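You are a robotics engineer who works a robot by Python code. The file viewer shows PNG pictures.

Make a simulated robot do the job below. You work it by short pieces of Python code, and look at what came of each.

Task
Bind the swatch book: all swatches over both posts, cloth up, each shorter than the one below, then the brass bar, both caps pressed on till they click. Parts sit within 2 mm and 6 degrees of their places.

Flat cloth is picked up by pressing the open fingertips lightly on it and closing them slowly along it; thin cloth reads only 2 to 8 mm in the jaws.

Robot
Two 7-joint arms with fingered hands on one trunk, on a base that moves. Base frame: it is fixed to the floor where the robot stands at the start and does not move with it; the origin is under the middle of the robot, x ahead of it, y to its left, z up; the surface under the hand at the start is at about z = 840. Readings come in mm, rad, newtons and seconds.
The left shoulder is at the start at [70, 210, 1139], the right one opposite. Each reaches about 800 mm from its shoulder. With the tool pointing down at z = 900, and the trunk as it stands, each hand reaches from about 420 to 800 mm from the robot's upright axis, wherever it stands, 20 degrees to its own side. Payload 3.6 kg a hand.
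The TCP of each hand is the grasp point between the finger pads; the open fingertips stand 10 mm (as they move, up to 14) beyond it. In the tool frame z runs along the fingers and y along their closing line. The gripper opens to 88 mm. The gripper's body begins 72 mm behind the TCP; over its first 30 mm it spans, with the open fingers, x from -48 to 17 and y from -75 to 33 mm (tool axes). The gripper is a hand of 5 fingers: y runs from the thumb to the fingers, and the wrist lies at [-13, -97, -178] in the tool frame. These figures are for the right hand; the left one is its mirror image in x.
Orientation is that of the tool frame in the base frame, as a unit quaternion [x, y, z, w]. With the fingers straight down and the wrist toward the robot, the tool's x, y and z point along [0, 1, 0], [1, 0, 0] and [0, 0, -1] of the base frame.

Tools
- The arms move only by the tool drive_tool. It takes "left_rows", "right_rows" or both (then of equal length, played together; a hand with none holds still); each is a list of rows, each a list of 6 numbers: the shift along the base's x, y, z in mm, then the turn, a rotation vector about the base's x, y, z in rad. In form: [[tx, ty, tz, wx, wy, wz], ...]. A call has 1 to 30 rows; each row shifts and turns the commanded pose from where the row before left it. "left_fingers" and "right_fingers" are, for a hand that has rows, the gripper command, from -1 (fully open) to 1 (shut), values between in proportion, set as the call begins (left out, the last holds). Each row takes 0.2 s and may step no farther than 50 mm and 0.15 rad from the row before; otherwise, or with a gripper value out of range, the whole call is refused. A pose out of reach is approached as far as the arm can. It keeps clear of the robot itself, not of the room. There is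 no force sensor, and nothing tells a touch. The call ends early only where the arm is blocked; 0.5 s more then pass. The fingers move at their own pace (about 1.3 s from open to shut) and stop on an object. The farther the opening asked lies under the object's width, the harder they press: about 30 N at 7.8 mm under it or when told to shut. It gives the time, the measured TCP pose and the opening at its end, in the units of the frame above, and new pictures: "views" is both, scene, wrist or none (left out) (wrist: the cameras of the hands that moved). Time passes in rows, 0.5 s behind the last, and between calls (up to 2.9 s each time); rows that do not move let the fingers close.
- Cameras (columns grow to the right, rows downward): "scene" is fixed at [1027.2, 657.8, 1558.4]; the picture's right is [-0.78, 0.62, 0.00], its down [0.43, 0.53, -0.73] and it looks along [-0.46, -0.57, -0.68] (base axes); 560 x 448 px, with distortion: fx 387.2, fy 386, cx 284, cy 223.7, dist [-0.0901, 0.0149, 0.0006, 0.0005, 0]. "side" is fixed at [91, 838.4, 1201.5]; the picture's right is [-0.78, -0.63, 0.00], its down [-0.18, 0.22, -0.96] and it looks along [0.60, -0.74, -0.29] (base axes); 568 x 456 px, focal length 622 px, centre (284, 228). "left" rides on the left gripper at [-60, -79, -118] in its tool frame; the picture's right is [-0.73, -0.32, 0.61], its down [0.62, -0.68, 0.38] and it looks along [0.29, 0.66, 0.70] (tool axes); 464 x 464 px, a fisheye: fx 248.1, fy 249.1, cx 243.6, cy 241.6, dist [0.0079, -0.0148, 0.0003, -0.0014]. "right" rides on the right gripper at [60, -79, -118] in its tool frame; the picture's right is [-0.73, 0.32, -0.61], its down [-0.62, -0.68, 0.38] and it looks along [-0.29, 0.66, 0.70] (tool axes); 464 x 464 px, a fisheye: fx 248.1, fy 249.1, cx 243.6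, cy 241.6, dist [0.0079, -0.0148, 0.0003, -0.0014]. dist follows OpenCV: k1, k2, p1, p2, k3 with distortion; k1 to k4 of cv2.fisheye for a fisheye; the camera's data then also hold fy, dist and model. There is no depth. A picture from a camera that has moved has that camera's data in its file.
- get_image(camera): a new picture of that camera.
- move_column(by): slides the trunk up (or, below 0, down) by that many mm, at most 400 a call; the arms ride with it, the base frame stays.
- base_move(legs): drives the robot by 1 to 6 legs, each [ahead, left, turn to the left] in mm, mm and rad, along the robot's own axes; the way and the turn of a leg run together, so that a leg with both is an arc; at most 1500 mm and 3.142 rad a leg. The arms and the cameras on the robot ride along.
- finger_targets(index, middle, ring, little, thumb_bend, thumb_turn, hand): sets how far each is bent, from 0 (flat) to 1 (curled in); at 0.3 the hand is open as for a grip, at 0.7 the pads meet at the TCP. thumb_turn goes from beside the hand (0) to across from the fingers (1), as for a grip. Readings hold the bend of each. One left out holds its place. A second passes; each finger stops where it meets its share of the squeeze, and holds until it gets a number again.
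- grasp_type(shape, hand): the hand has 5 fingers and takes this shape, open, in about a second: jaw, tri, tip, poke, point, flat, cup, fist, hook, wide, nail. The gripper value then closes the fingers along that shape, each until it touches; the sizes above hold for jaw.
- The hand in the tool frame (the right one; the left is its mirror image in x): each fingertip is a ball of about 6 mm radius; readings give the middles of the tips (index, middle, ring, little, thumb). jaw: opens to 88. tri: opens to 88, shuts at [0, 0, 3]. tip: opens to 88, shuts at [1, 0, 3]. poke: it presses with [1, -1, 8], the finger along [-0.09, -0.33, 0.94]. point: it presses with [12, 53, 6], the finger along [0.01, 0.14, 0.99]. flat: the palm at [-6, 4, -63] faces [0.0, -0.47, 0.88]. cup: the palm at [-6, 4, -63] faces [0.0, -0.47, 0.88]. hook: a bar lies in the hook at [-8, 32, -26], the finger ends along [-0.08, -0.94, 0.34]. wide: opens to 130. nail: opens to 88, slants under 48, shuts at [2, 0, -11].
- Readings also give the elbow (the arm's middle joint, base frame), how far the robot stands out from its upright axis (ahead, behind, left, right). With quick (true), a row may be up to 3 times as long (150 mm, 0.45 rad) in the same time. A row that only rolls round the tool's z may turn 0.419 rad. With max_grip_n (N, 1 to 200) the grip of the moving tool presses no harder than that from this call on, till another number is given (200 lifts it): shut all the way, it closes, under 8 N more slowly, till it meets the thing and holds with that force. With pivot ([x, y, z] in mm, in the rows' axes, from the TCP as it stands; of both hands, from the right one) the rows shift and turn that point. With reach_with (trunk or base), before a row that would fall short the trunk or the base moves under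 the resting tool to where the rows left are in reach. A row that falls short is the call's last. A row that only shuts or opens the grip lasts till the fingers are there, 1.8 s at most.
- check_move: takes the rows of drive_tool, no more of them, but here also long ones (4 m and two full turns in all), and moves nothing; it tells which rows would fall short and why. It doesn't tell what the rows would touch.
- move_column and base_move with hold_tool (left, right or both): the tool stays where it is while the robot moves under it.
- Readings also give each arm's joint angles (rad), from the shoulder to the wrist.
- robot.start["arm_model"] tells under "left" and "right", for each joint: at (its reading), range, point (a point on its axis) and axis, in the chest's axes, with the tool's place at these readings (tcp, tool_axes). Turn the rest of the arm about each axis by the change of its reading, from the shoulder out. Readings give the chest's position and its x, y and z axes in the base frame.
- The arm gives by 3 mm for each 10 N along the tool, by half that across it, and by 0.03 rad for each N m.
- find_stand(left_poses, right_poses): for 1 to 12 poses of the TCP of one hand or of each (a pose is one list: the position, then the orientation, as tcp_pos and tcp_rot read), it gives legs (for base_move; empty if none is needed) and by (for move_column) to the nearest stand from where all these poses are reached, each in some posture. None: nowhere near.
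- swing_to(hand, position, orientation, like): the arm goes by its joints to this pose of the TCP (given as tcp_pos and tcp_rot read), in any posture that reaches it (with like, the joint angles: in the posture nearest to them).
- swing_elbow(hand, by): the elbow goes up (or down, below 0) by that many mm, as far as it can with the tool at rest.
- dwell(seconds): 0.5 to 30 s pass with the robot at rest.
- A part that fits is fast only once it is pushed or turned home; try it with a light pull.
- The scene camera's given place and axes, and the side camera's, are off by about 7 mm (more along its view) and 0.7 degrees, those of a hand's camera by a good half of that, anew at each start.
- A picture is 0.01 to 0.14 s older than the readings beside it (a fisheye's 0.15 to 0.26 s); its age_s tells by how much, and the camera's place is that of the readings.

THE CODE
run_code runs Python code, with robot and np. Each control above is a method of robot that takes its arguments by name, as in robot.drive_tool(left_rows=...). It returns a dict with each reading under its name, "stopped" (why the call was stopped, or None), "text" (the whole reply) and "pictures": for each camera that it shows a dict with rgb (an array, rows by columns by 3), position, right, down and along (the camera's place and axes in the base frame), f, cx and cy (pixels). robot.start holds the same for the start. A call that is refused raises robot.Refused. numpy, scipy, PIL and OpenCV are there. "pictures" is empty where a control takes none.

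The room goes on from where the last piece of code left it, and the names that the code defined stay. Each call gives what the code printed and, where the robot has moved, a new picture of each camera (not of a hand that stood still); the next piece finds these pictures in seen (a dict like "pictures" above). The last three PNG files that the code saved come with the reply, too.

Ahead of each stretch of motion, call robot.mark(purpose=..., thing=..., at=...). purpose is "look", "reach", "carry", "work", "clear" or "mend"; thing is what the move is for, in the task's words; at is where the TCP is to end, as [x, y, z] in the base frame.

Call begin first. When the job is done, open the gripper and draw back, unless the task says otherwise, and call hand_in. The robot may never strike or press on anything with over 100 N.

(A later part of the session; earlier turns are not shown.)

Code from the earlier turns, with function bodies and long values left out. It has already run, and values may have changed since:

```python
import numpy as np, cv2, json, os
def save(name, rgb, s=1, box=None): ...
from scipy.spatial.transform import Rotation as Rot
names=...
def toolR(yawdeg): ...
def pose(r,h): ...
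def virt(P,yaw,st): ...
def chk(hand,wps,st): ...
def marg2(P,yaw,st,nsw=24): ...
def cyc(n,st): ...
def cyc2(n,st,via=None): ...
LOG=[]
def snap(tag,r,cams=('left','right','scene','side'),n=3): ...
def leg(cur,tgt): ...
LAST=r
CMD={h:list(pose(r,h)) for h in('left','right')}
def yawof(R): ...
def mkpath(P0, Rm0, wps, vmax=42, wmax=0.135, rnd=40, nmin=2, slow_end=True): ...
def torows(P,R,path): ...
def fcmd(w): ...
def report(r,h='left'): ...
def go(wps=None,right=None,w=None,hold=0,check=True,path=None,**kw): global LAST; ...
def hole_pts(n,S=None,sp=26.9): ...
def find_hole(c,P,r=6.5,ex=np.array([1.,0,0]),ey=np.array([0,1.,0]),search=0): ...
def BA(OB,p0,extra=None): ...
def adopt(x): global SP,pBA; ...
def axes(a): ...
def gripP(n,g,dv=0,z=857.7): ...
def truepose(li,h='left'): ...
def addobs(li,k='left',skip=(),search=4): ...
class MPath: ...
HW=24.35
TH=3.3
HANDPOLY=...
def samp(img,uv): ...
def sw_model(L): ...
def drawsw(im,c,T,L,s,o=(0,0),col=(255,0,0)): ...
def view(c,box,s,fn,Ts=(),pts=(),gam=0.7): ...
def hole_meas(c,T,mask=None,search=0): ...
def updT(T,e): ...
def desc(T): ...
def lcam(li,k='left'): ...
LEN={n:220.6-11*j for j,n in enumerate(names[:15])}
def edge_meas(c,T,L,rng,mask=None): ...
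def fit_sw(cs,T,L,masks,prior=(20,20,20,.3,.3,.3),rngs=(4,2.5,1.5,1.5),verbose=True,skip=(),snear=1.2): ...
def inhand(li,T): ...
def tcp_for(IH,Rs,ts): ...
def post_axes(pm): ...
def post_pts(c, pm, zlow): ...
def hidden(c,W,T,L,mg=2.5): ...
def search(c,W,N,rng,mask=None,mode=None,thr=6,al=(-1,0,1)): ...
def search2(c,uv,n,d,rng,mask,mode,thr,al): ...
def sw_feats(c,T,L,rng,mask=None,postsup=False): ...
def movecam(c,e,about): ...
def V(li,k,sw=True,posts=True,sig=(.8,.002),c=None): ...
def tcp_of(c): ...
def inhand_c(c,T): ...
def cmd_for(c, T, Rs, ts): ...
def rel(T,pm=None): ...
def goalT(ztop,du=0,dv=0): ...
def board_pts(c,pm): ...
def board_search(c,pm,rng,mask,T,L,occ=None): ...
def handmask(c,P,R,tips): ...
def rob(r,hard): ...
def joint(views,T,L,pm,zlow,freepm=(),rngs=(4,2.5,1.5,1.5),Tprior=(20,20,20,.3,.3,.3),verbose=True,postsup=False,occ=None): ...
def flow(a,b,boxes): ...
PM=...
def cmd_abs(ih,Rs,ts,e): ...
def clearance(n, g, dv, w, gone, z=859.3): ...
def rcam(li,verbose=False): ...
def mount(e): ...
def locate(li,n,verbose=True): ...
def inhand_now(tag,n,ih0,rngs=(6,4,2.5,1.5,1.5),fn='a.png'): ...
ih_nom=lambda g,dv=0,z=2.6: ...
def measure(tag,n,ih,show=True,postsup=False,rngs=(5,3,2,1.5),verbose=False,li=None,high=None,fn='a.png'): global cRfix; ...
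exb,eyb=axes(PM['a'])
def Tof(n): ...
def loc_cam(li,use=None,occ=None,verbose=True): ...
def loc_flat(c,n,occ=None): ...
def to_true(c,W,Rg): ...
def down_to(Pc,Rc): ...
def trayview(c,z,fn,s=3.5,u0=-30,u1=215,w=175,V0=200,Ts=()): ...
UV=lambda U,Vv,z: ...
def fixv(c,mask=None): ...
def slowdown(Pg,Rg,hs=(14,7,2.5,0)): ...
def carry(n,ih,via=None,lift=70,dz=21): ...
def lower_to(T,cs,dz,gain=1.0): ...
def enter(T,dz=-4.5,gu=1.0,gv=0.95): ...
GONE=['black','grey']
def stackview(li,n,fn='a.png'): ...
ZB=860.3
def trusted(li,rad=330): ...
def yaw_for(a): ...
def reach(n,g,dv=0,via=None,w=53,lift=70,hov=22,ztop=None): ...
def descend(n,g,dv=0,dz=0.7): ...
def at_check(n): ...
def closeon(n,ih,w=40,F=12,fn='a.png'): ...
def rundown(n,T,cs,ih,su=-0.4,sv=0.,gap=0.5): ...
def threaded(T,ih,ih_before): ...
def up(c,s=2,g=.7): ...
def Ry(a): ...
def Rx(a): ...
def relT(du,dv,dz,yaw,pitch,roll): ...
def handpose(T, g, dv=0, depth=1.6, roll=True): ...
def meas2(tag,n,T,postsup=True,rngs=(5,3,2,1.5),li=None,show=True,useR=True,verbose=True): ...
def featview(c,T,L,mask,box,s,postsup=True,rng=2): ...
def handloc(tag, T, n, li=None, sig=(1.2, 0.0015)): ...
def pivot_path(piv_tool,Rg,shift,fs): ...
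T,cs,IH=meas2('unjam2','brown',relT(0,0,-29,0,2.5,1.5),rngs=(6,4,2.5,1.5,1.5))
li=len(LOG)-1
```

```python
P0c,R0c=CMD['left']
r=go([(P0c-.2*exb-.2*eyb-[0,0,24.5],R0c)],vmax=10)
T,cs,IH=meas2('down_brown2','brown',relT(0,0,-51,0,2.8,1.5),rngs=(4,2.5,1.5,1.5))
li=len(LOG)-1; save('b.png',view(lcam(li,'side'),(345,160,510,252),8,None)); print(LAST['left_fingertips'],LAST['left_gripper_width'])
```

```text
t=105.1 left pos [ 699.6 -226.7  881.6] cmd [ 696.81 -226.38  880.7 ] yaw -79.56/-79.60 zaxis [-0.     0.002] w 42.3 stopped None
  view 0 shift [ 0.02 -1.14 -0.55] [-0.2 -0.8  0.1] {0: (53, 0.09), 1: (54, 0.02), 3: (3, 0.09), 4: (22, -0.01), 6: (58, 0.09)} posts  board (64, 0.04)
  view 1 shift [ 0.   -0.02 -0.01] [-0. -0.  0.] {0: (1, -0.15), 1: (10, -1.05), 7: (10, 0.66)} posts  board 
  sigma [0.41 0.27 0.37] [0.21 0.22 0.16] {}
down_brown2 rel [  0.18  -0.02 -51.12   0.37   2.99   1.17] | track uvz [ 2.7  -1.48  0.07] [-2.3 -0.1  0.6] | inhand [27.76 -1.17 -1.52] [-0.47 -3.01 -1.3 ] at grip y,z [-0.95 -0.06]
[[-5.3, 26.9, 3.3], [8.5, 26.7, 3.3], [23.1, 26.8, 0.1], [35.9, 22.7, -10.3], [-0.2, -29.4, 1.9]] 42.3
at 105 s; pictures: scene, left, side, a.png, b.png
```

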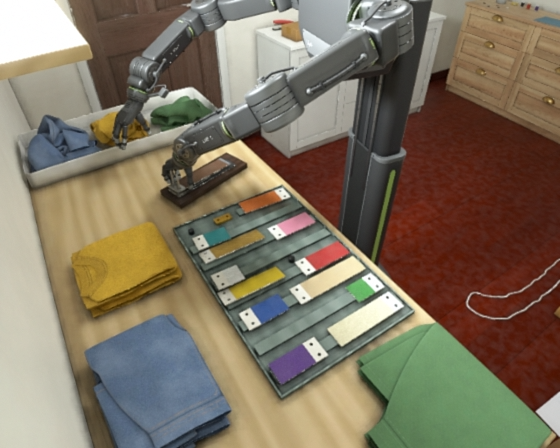

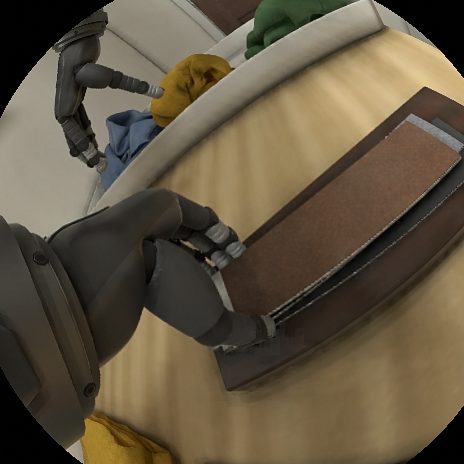

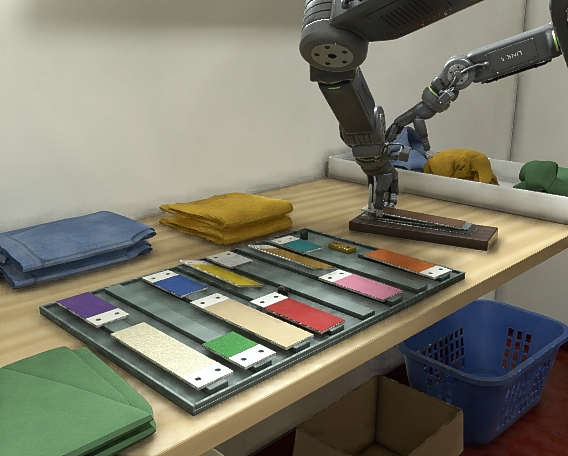

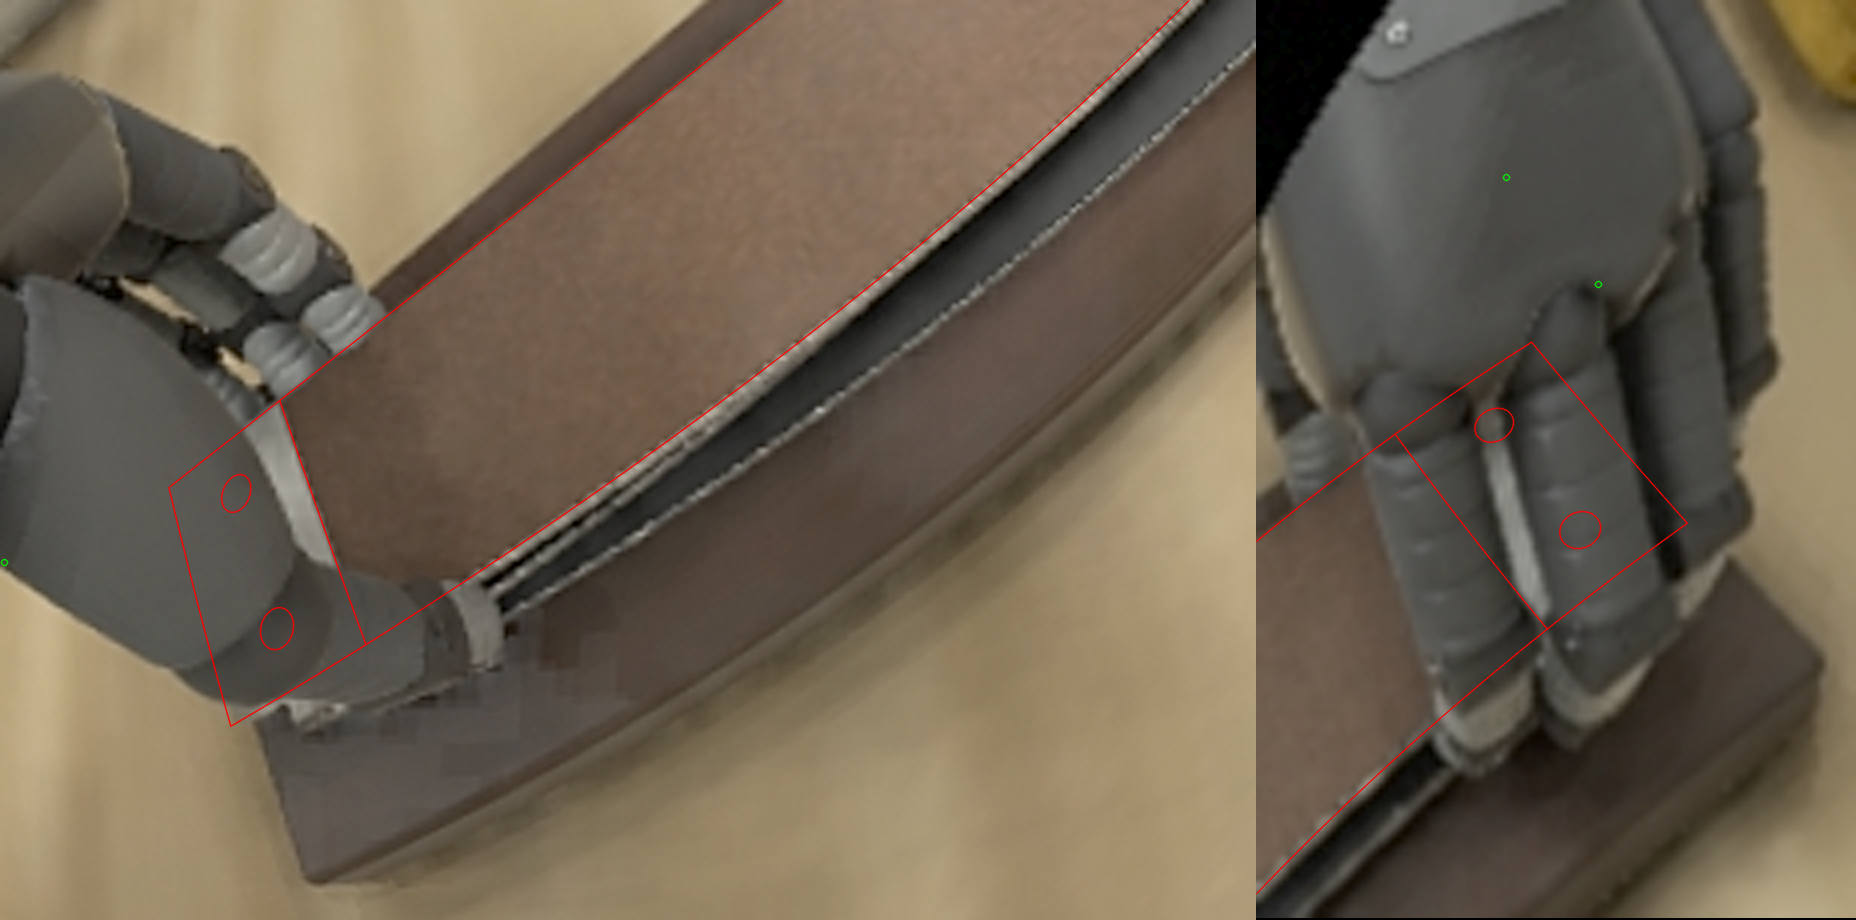

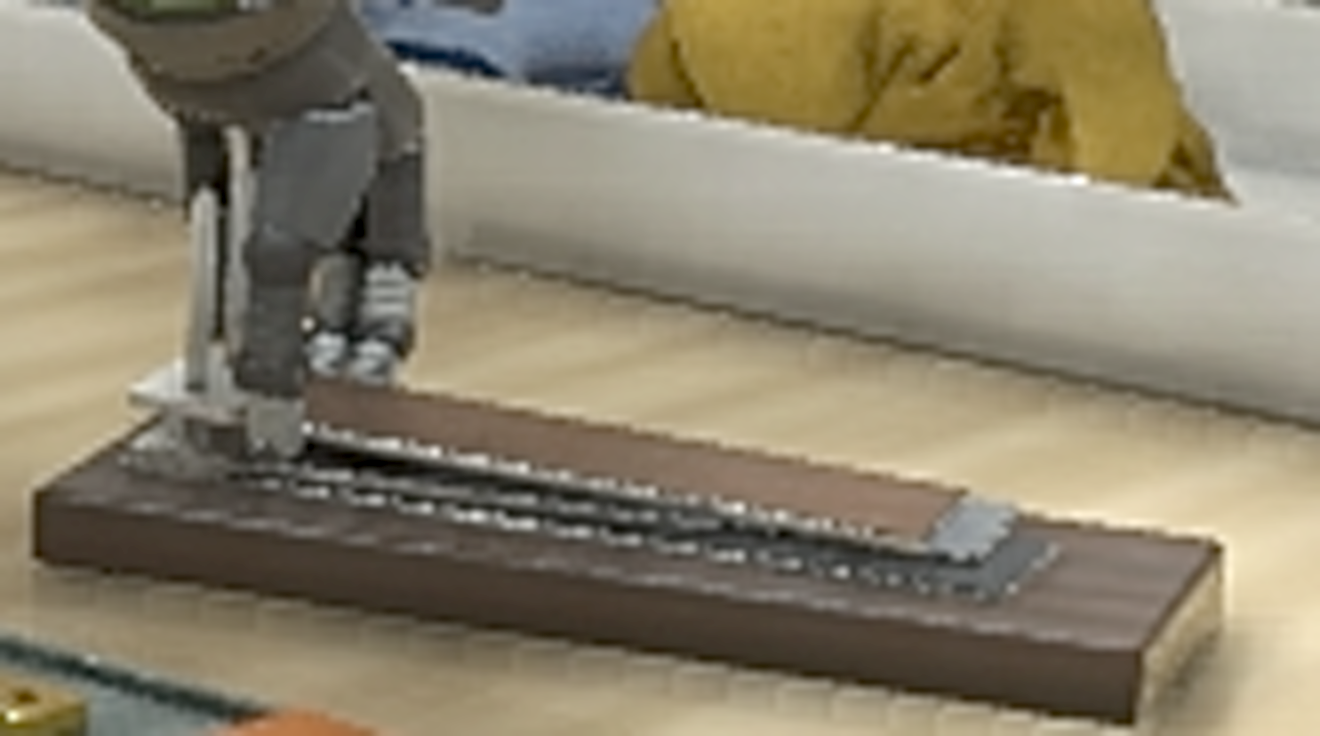

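```python
P0c,R0c=CMD['left']
robot.mark(purpose='clear',thing='brown swatch',at=[float(v) for v in P0c+[0,0,4]])
r=go([],w=66,hold=2,check=False)
GONE.append('brown')
def BW(u,v,z): return np.array([PM['x'],PM['y'],z])+u*exb+v*eyb
Rsq=Rot.from_rotvec(-np.radians(1.3)*exb).as_matrix()@toolR(np.degrees(PM['a'])-90)
print('thumb/finger z',(Rsq@[0,-33,0])[2],(Rsq@[0,33,0])[2])
robot.mark(purpose='work',thing='square the swatches on the posts',at=[float(v) for v in BW(-165,-.8,870.3)])
r=go([(BW(-60,0,890),R0c),(BW(-150,-.4,890),Rsq),(BW(-165,-.4,884),Rsq)],vmax=36,rnd=25)
snap('sq_hover',LAST,('left','right','side')); li=len(LOG)-1
def locb(li,n,T=None,verbose=False,postsup=True):
    # left camera located on the board, with the top swatch free
    j=names.index(n); T=T or goalT(ZB+TH*(j+1))
    vl=V(li,'left',sig=(1.5,.002),posts=False)
    vr=V(li,'right',c=rcam(li),sig=(.1,.0002),posts=False); P,R=tcp_of(lcam(li)); vr['mask']=handmask(vr['c'],P,R,LOG[li][1]['left_fingertips']); vr['board']=False
    T,cs,_=joint([vl,vr],T,LEN[n],PM,880,postsup=postsup,rngs=(5,3,1.5,1.5),Tprior=(.6,.6,.4,.004,.004,.05),verbose=verbose)
    P,R=tcp_of(cs[0]); d=P-BW(0,0,0); print('top',rel(T).round(2),'hand uvz',np.round([d@exb,d@eyb,d[2]],2),'track',(P-CMD['left'][0]).round(2)); return T,cs
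T,cs=locb(li,'brown',verbose=True)
save('b.png',view(cs[0],(150,120,464,464),3.5,None,[(T,LEN['brown']),(goalT(ZB+TH),LEN['black'])])); stackview(li,'brown')
```

```text
t=106.5 left pos [ 699.8 -226.4  881.4] cmd [ 696.81 -226.38  880.7 ] yaw -79.56/-79.60 zaxis [0. 0.] w 67.2 stopped None
thumb/finger z -0.7486820079017849 0.7486820079017849
t=108.3 left pos [ 566.2 -254.6  884.3] cmd [ 564.51 -251.73  884.  ] yaw -79.56/-79.46 zaxis [ 0.002 -0.022] w 67.5 stopped None
  view 0 shift [ 1.73 -0.31 -0.5 ] [-0.3 -0.1  0.1] {0: (46, 0.24), 1: (50, -0.05), 2: (21, -0.1), 3: (22, 0.11), 4: (22, -0.28), 6: (61, -0.11)} posts  board (60, 0.13)
  view 1 shift [-0.04 -0.06 -0.04] [-0.1  0.   0. ] {0: (20, 0.06), 1: (21, 0.05), 2: (19, -0.03), 3: (22, -0.07), 7: (34, 0.69)} posts  board 
  sigma [0.14 0.17 0.15] [0.16 0.11 0.11] {}
top [  0.26   0.38 -61.29   0.6   -0.39  -0.13] hand uvz [-163.17   -3.64  883.94] track [ 2.4  -2.85 -0.06]
at 108 s; pictures: scene, left, side, b.png, a.png
```

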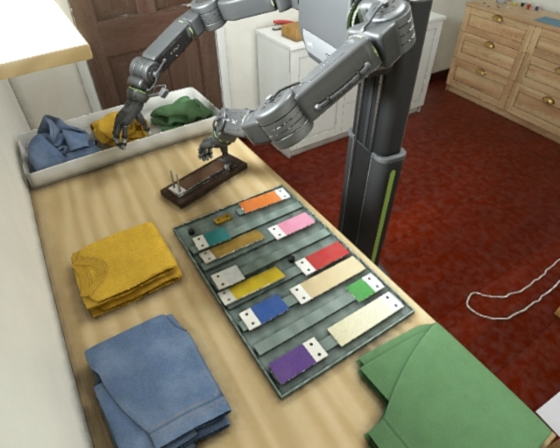

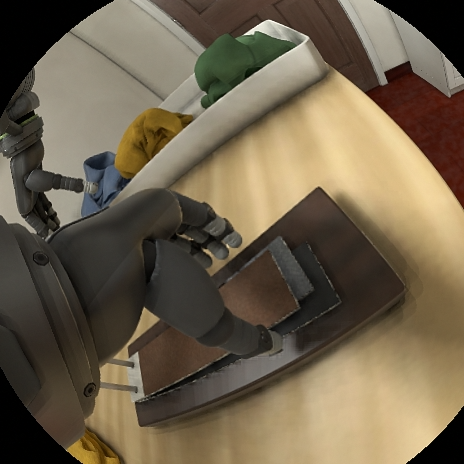

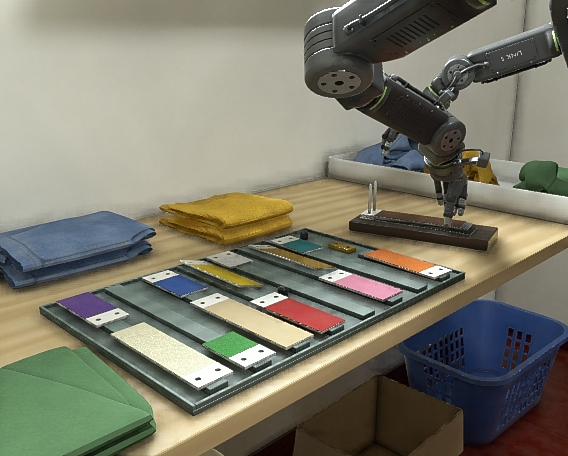

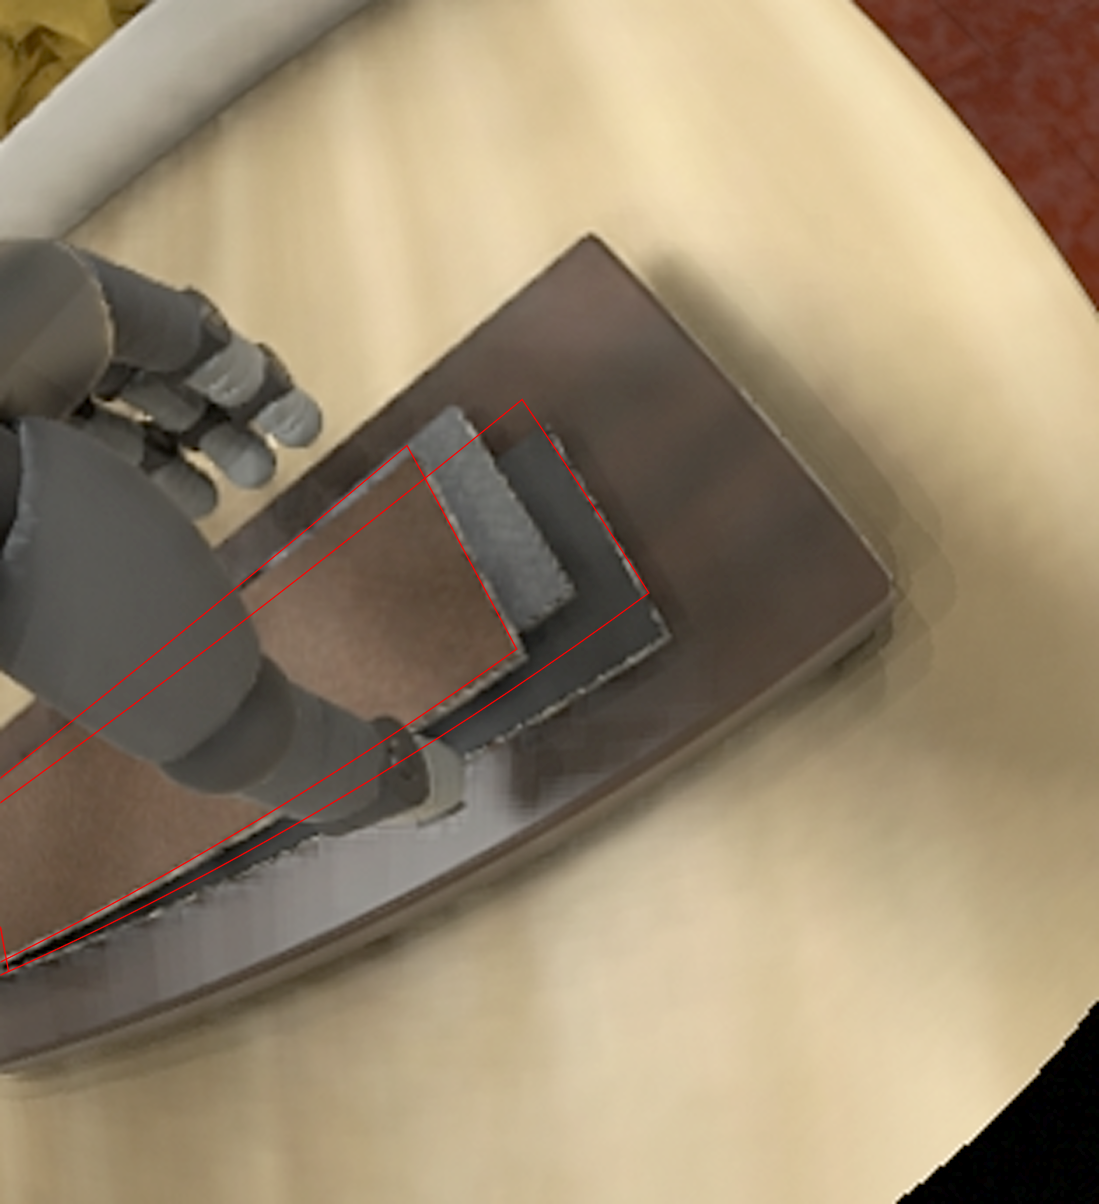

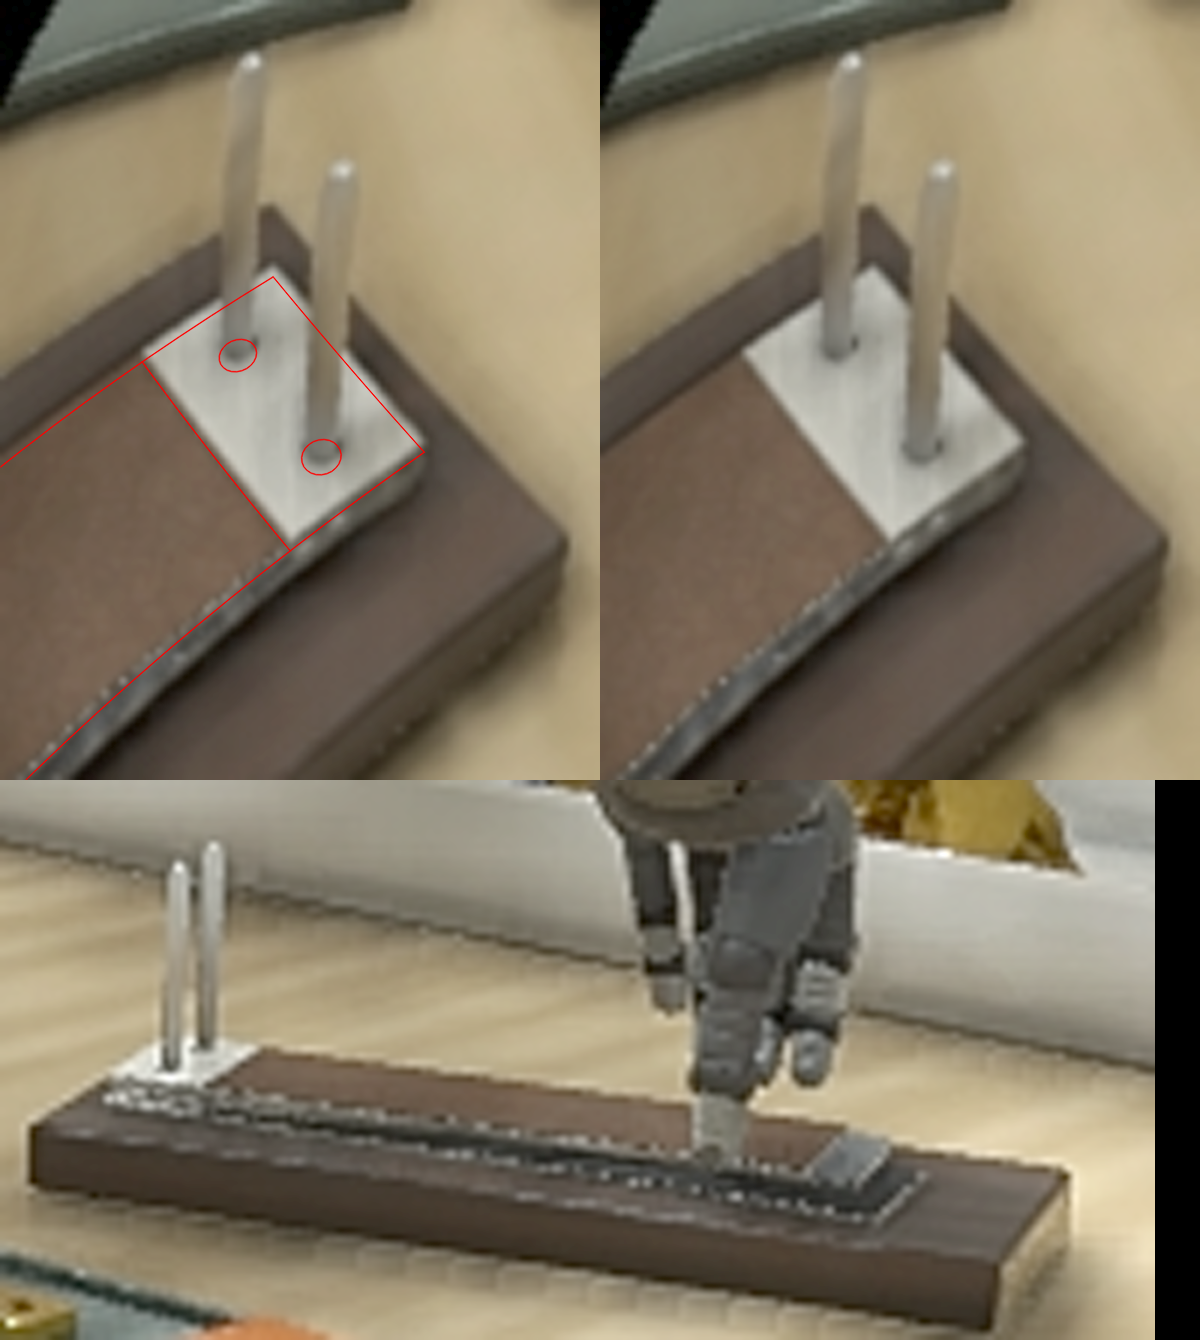

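```python
print([(i,t,list(d)) for i,(t,_,d) in enumerate(LOG) if 'right' in d])
li=len(LOG)-1
def sidestrip(c,v,u0,u1,z0,z1,s=10,gam=.6):
    us=np.arange(u0,u1,1/s); zs=np.arange(z1,z0,-1/s); U,Z=np.meshgrid(us,zs)
    W=BW(0,v,0)+U.reshape(-1,1)*exb+Z.reshape(-1,1)*np.array([0,0,1.]); uv=c.proj(W).reshape(*U.shape,2).astype(np.float32)
    im=cv2.remap(np.ascontiguousarray(c.rgb),uv[...,0],uv[...,1],cv2.INTER_CUBIC); im=np.clip(255*(im/255.)**gam,0,255).astype(np.uint8).copy()
    for k in range(0,16):
        r_=int((z1-(ZB+TH*k))*s); cv2.line(im,(0,r_),(25,r_),(255,0,0),1); cv2.line(im,(im.shape[1]-25,r_),(im.shape[1],r_),(255,0,0),1); cv2.line(im,(im.shape[1]//2,r_),(im.shape[1]//2+15,r_),(255,0,0),1)
    return im
a=sidestrip(rcam(li),-HW,-80,30,835,885); b=sidestrip(cs[0],HW,-80,30,835,885)
save('a.png',np.concatenate([a,b],0))
save('b.png',view(cs[0],(90,330,230,440),10,None))
```

```text
[(0, 'start', ['scene', 'side', 'left', 'right']), (1, 'col', ['left', 'right']), (2, 'base', ['left', 'right', 'scene', 'side']), (3, 'hover_black', ['left', 'right', 'scene', 'side']), (4, 'at_black', ['left', 'right', 'scene', 'side']), (5, 'grip_black', ['left', 'right', 'scene', 'side']), (6, 'pre_black', ['left', 'right', 'scene', 'side']), (7, 'hover', ['left', 'right', 'scene', 'side']), (8, 'hover', ['left', 'right', 'scene', 'side']), (9, 'enter', ['left', 'right', 'scene', 'side']), (10, 'enter2', ['left', 'right', 'scene', 'side']), (11, 'hover2', ['left', 'right', 'scene', 'side']), (12, 'enter3', ['left', 'right', 'scene', 'side']), (13, 'down', ['left', 'right', 'scene', 'side']), (14, 'rel_black', ['left', 'right']), (15, 'hover_grey', ['left', 'right', 'scene', 'side']), (18, 'high', ['left', 'right', 'side']), (19, 'dropped', ['left', 'right', 'scene', 'side']),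 (20, 'press_black', ['left', 'right', 'scene', 'side']), (21, 'hover_grey2', ['left', 'right', 'scene', 'side']), (22, 'grey_slid', ['left', 'right', 'scene', 'side']), (23, 'at_grey3', ['left', 'right', 'scene', 'side']), (27, 'high', ['left', 'right', 'side']), (28, 'low', ['left', 'right', 'side']), (29, 'in', ['left', 'right', 'side']), (30, 'down', ['left', 'right', 'side']), (31, 'rel_grey', ['left', 'right', 'scene', 'side']), (32, 'hover_brown', ['left', 'right', 'scene', 'side']), (35, 'at_brown2', ['left', 'right', 'scene', 'side']), (37, 'high', ['left', 'right', 'side']), (38, 'low', ['left', 'right', 'side']), (39, 'in', ['left', 'right', 'side']), (40, 'in2', ['left', 'right', 'side']), (41, 'down', ['left', 'right', 'side']), (42, 'open_brown', ['left', 'right', 'scene', 'side']), (43, 'press_brown', ['left', 'right', 'scene', 'side']), (44, 'unpress_brown', ['left', 'right', 'scene', 'side']), (45, 'jam', ['left', 'right', 'scene', 'side']), (46, 'pre_brown', ['left', 'right', 'side']), (47, 'at_brown3', ['left', 'right', 'side']), (48, 'grip_brown3', ['left', 'right', 'side']), (49, 'unjam1', ['left', 'right', 'side']), (50, 'unjam2', ['left', 'right', 'side']), (51, 'down_brown2', ['left', 'right', 'side']), (52, 'sq_hover', ['left', 'right', 'side'])]
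at 108 s; pictures: a.png, b.png
```

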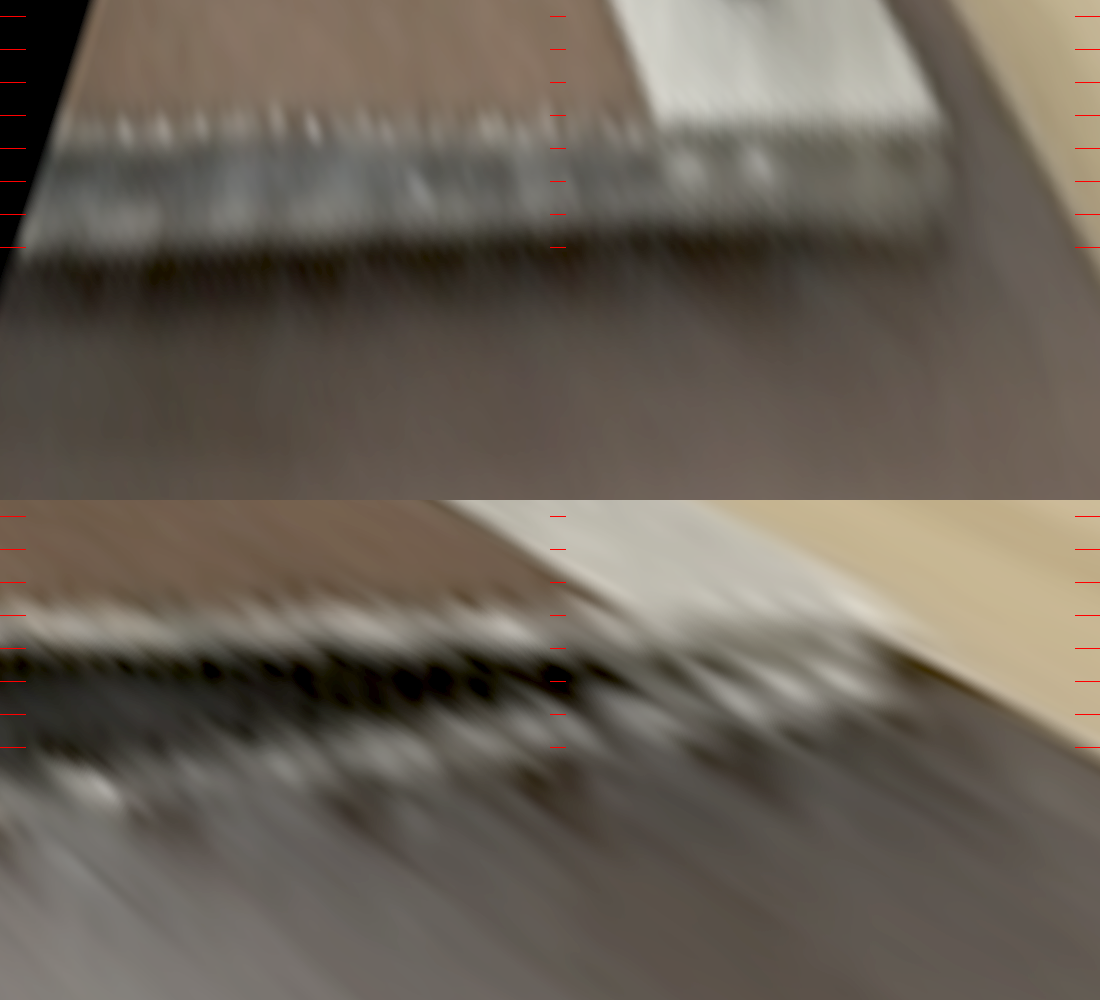

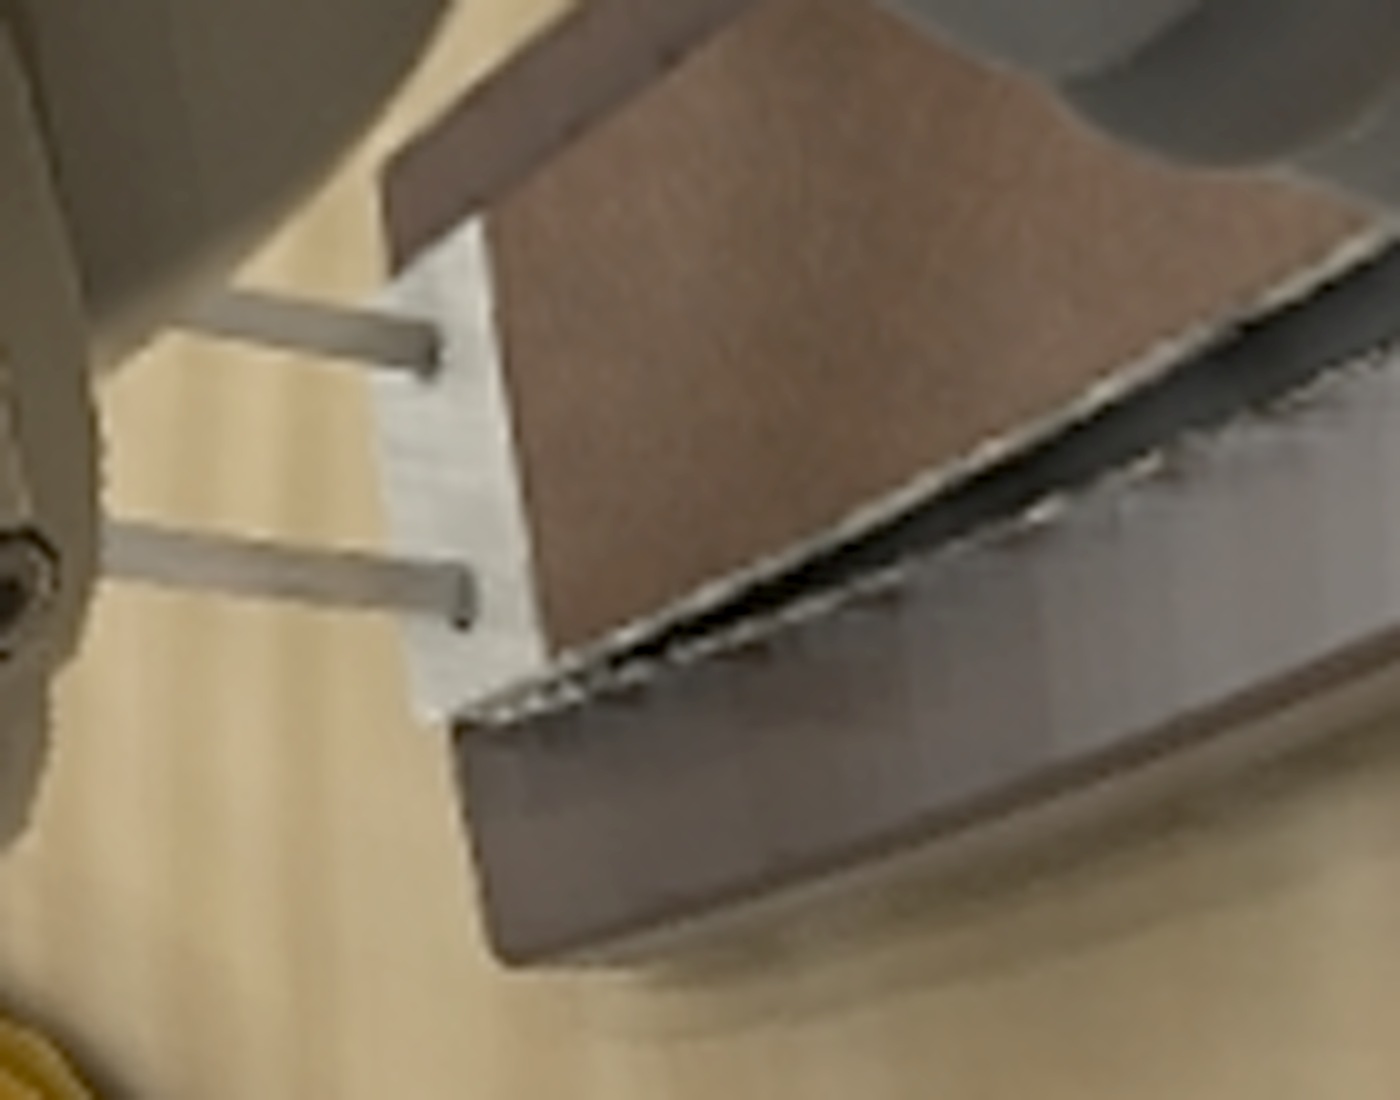

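```python
def topfit(li,n,z0,yaw0=0,verbose=False,mask=True):
    cr=rcam(li); vr=V(li,'right',c=cr,sig=(.3,.0004),posts=True); vr['board']=False; vr['pmg']=0
    P,R=pose(LOG[li][1],'left'); vr['mask']=handmask(cr,P,R,LOG[li][1]['left_fingertips'])
    T,cs,_=joint([vr],relT(0,0,z0-PM['zt'],yaw0,0,0),LEN[n],PM,z0+6,postsup=True,rngs=(4,2.5,1.5,1.5),Tprior=(.4,.35,4,.002,.002,.04),verbose=verbose)
    return T,cs[0]
ims=[]
for li_,n,z0,y0 in((21,'black',864,-2),(23,'black',864,-2),(32,'grey',868,2),(35,'grey',868,2),(52,'brown',872,.5)):
    T,c_=topfit(li_,n,z0,y0,True); print(n,'top z %.2f'%T[1][2],rel(T).round(2)); ims.append(view(c_,(10,130,90,220),5,None,[(T,LEN[n])]))
save('a.png',np.concatenate(ims,1)); print(PM)
```

```text
view 0 shift [0.   0.41 0.46] [ 0.2  0.1 -0. ] {0: (22, 0.06), 1: (22, -1.2), 2: (20, -0.07), 3: (22, 0.12), 7: (34, 0.65)} posts (100, 0.21) board 
  sigma [0.19 0.29 0.47] [0.11 0.11 0.25] {}
black top z 863.76 [  0.1    0.03 -69.63  -1.74   0.04  -0.01]
  view 0 shift [-0.05  0.44  0.44] [0.2 0.1 0. ] {0: (22, 0.07), 1: (22, -1.18), 2: (20, -0.07), 3: (22, 0.08), 7: (34, 0.69)} posts (99, 0.2) board 
  sigma [0.19 0.29 0.47] [0.11 0.11 0.25] {}
black top z 863.83 [  0.1    0.02 -69.57  -1.69   0.04  -0.01]
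  view 0 shift [-0.04  0.4   0.43] [ 0.1  0.  -0. ] {0: (21, 0.03), 1: (23, -1.0), 2: (19, -0.02), 3: (22, 0.05), 7: (35, 0.73)} posts (93, 0.16) board 
  sigma [0.21 0.28 0.45] [0.11 0.11 0.23] {}
grey top z 867.46 [  0.04   0.08 -65.94   1.72   0.03  -0.  ]
  view 0 shift [-0.1   0.46  0.41] [0.1 0.  0. ] {0: (21, 0.02), 1: (21, -1.3), 2: (19, 0.01), 3: (22, 0.07), 7: (35, 0.34)} posts (97, 0.19) board 
  sigma [0.2  0.28 0.45] [0.11 0.11 0.23] {}
grey top z 867.49 [  0.05   0.03 -65.9    1.71   0.03   0.01]
  view 0 shift [-0.07 -0.03  0.17] [0. 0. 0.] {0: (20, 0.12), 1: (21, -0.13), 2: (19, 0.04), 3: (22, -0.07), 7: (34, 0.52)} posts (94, 0.17) board 
  sigma [0.2  0.28 0.44] [0.11 0.11 0.23] {}
brown top z 872.49 [  0.21   0.25 -60.91   0.01   0.01  -0.03]
{'x': np.float64(726.6520457499794), 'y': np.float64(-221.16633534991405), 'a': np.float64(0.18390344005013862), 'zt': np.float64(933.3977897708602), 'r': np.float64(2.94236963382973), 'r2': np.float64(1.872590904785342), 'tl': np.float64(3.372050688037496), 'bf': np.float64(28.56428649986815), 'bt': np.float64(-239.70195396495026), 'bl': np.float64(47.71082594355987), 'br': np.float64(-49.99870895472009), 'zb': 860.7, 'z0': 842.5}
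at 108 s; pictures: a.png
```

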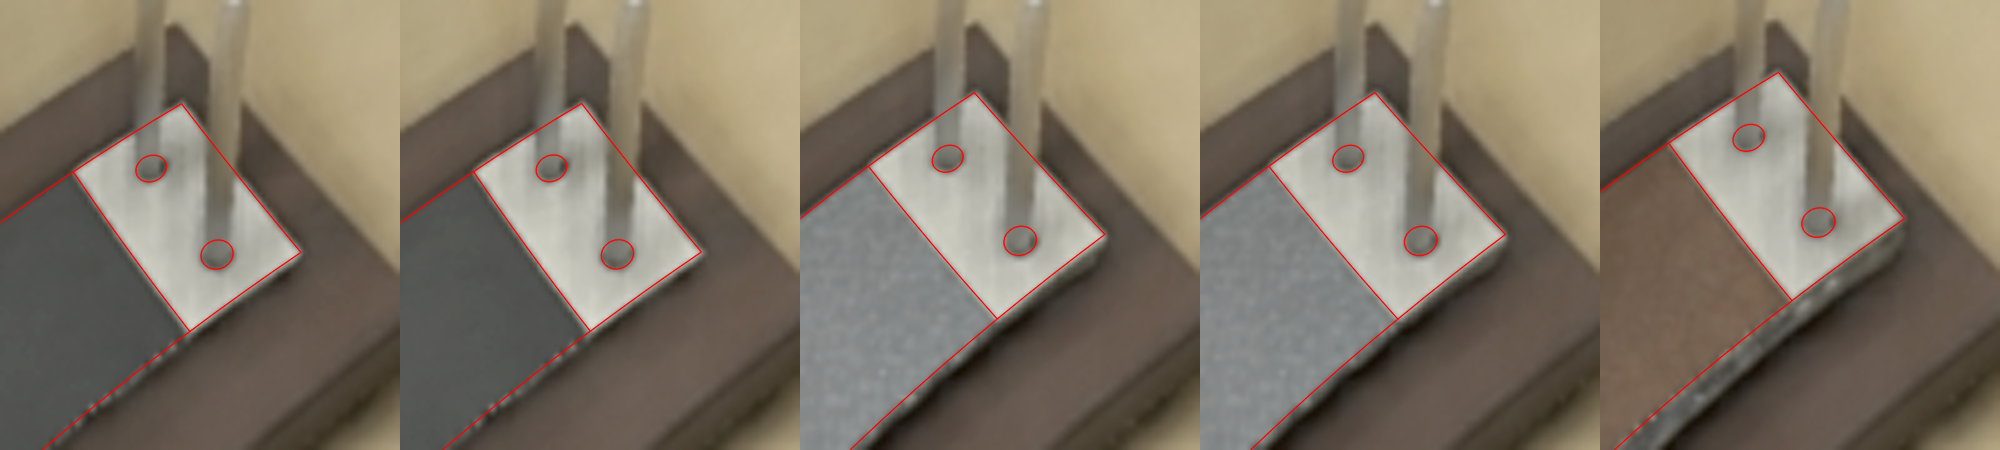

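```python
Pc,Rc=to_true(cs[0],BW(-165,-.8,870.4),Rsq); P0c=CMD['left'][0]; h=P0c[2]-Pc[2]
r=go(path=[(Pc+[0,0,h*f],Rc) for f in (.7,.38,.14,0)])
snap('sq_at',LAST,('left','right','side')); li=len(LOG)-1
TBR=relT(.2,.2,-61.4,.5,0,0)
T,cs=locb(li,'brown',TBR,verbose=True); print(LAST['left_fingertips'])
view(cs[0],(150,170,420,420),4,'a.png',[(T,LEN['brown'])]);
```

```text
t=109.4 left pos [ 561.3 -251.7  872.4] cmd [ 562.18 -249.28  870.46] yaw -79.56/-79.45 zaxis [-0.   -0.02] w 67.3 stopped None
  view 0 shift [ 0.15  0.23 -0.71] [-2.3  1.3  1.5] {0: (38, 0.43), 1: (10, 0.18), 2: (20, -0.04), 3: (22, -0.05), 4: (22, 0.17), 6: (55, 0.19)} posts  board (49, 0.13)
  view 1 shift [ 0.06 -0.03  0.01] [ 0. -0. -0.] {0: (20, 0.11), 1: (21, -0.55), 2: (18, 0.06), 3: (22, -0.01), 7: (34, 0.84)} posts  board 
  sigma [0.15 0.2  0.18] [0.17 0.11 0.13] {}
top [  0.36   0.37 -61.17   0.31  -0.16   0.15] hand uvz [-166.99    1.23  871.68] track [ 0.07 -1.22  1.22]
[[-5.1, 38.7, 3.1], [9.1, 38.9, 4.1], [22.9, 39.5, -0.6], [35.6, 39.7, -11.4], [0.3, -40.9, 3.0]]
at 109 s; pictures: scene, left, side, a.png
```

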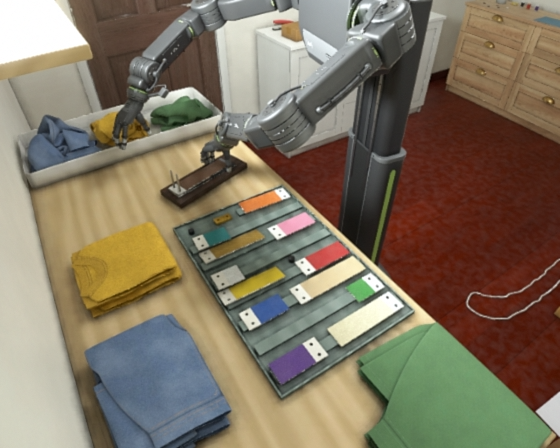

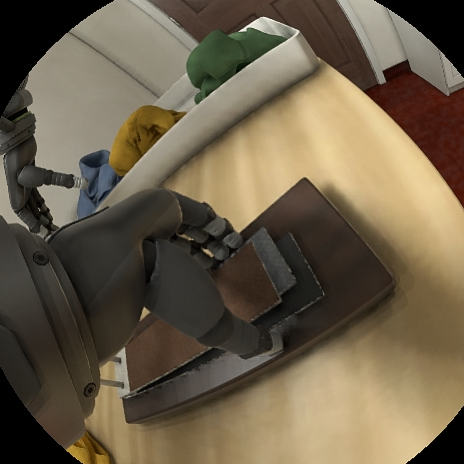

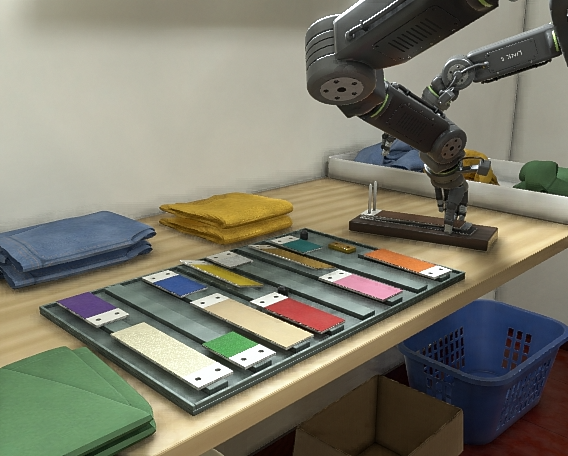

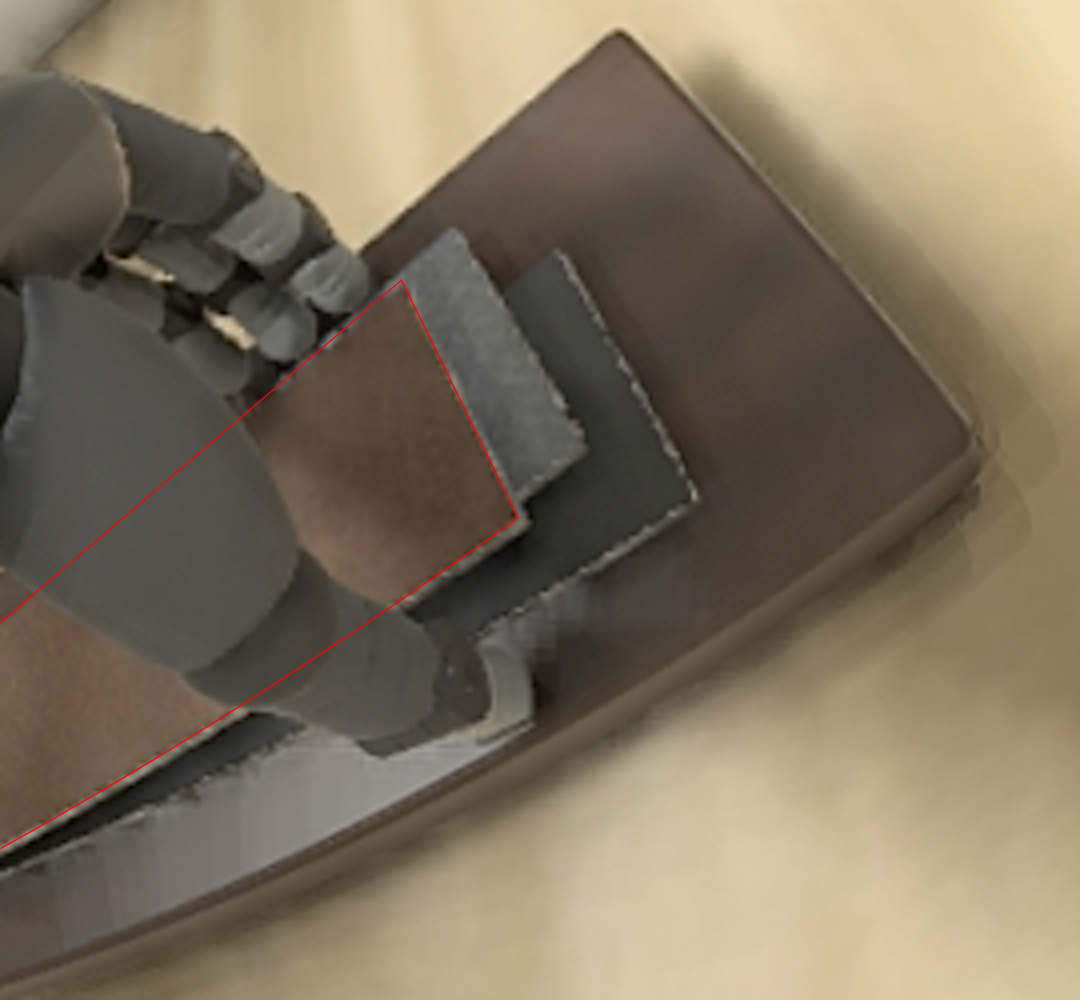

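```python
P0c,R0c=CMD['left']
r=go(path=[(P0c-2.0*eyb-[0,0,.7],R0c)],w=43,hold=4,max_grip_n=8)
snap('sq_closed',LAST,('left','right','side')); li=len(LOG)-1
T,cs=locb(li,'brown',relT(.2,.2,-61.4,0,0,0),verbose=True); print(LAST['left_fingertips'])
view(cs[0],(150,170,420,420),4,'a.png',[(relT(0,0,z-PM['zt'],0,0,0),LEN[n]) for n,z in(('black',864),('grey',867.8),('brown',871.8))]);
```

```text
t=111.1 left pos [ 562.1 -254.1  872.2] cmd [ 562.55 -251.24  869.76] yaw -79.79/-79.45 zaxis [ 0.001 -0.016] w 44.0 stopped None
  view 0 shift [ 0.65 -1.37 -1.15] [ 0.2 -0.1  0.5] {0: (46, 0.64), 1: (24, -0.0), 2: (20, 0.01), 3: (22, -0.02), 4: (22, 0.14), 6: (58, -0.71)} posts  board (50, 0.06)
  view 1 shift [0.02 0.02 0.01] [ 0. -0. -0.] {0: (21, -0.05), 1: (22, -0.95), 2: (21, 0.05), 3: (22, -0.06), 7: (34, 0.69)} posts  board 
  sigma [0.15 0.2  0.18] [0.16 0.11 0.13] {}
top [  0.39  -0.26 -61.35   0.06   0.1    0.17] hand uvz [-167.26   -1.91  871.35] track [ 0.01 -2.39  1.59]
[[-5.1, 26.4, 2.4], [8.7, 26.5, 3.1], [22.0, 27.7, 1.7], [35.5, 24.1, -9.6], [0.4, -31.0, 2.9]]
at 111 s; pictures: scene, left, side, a.png
```

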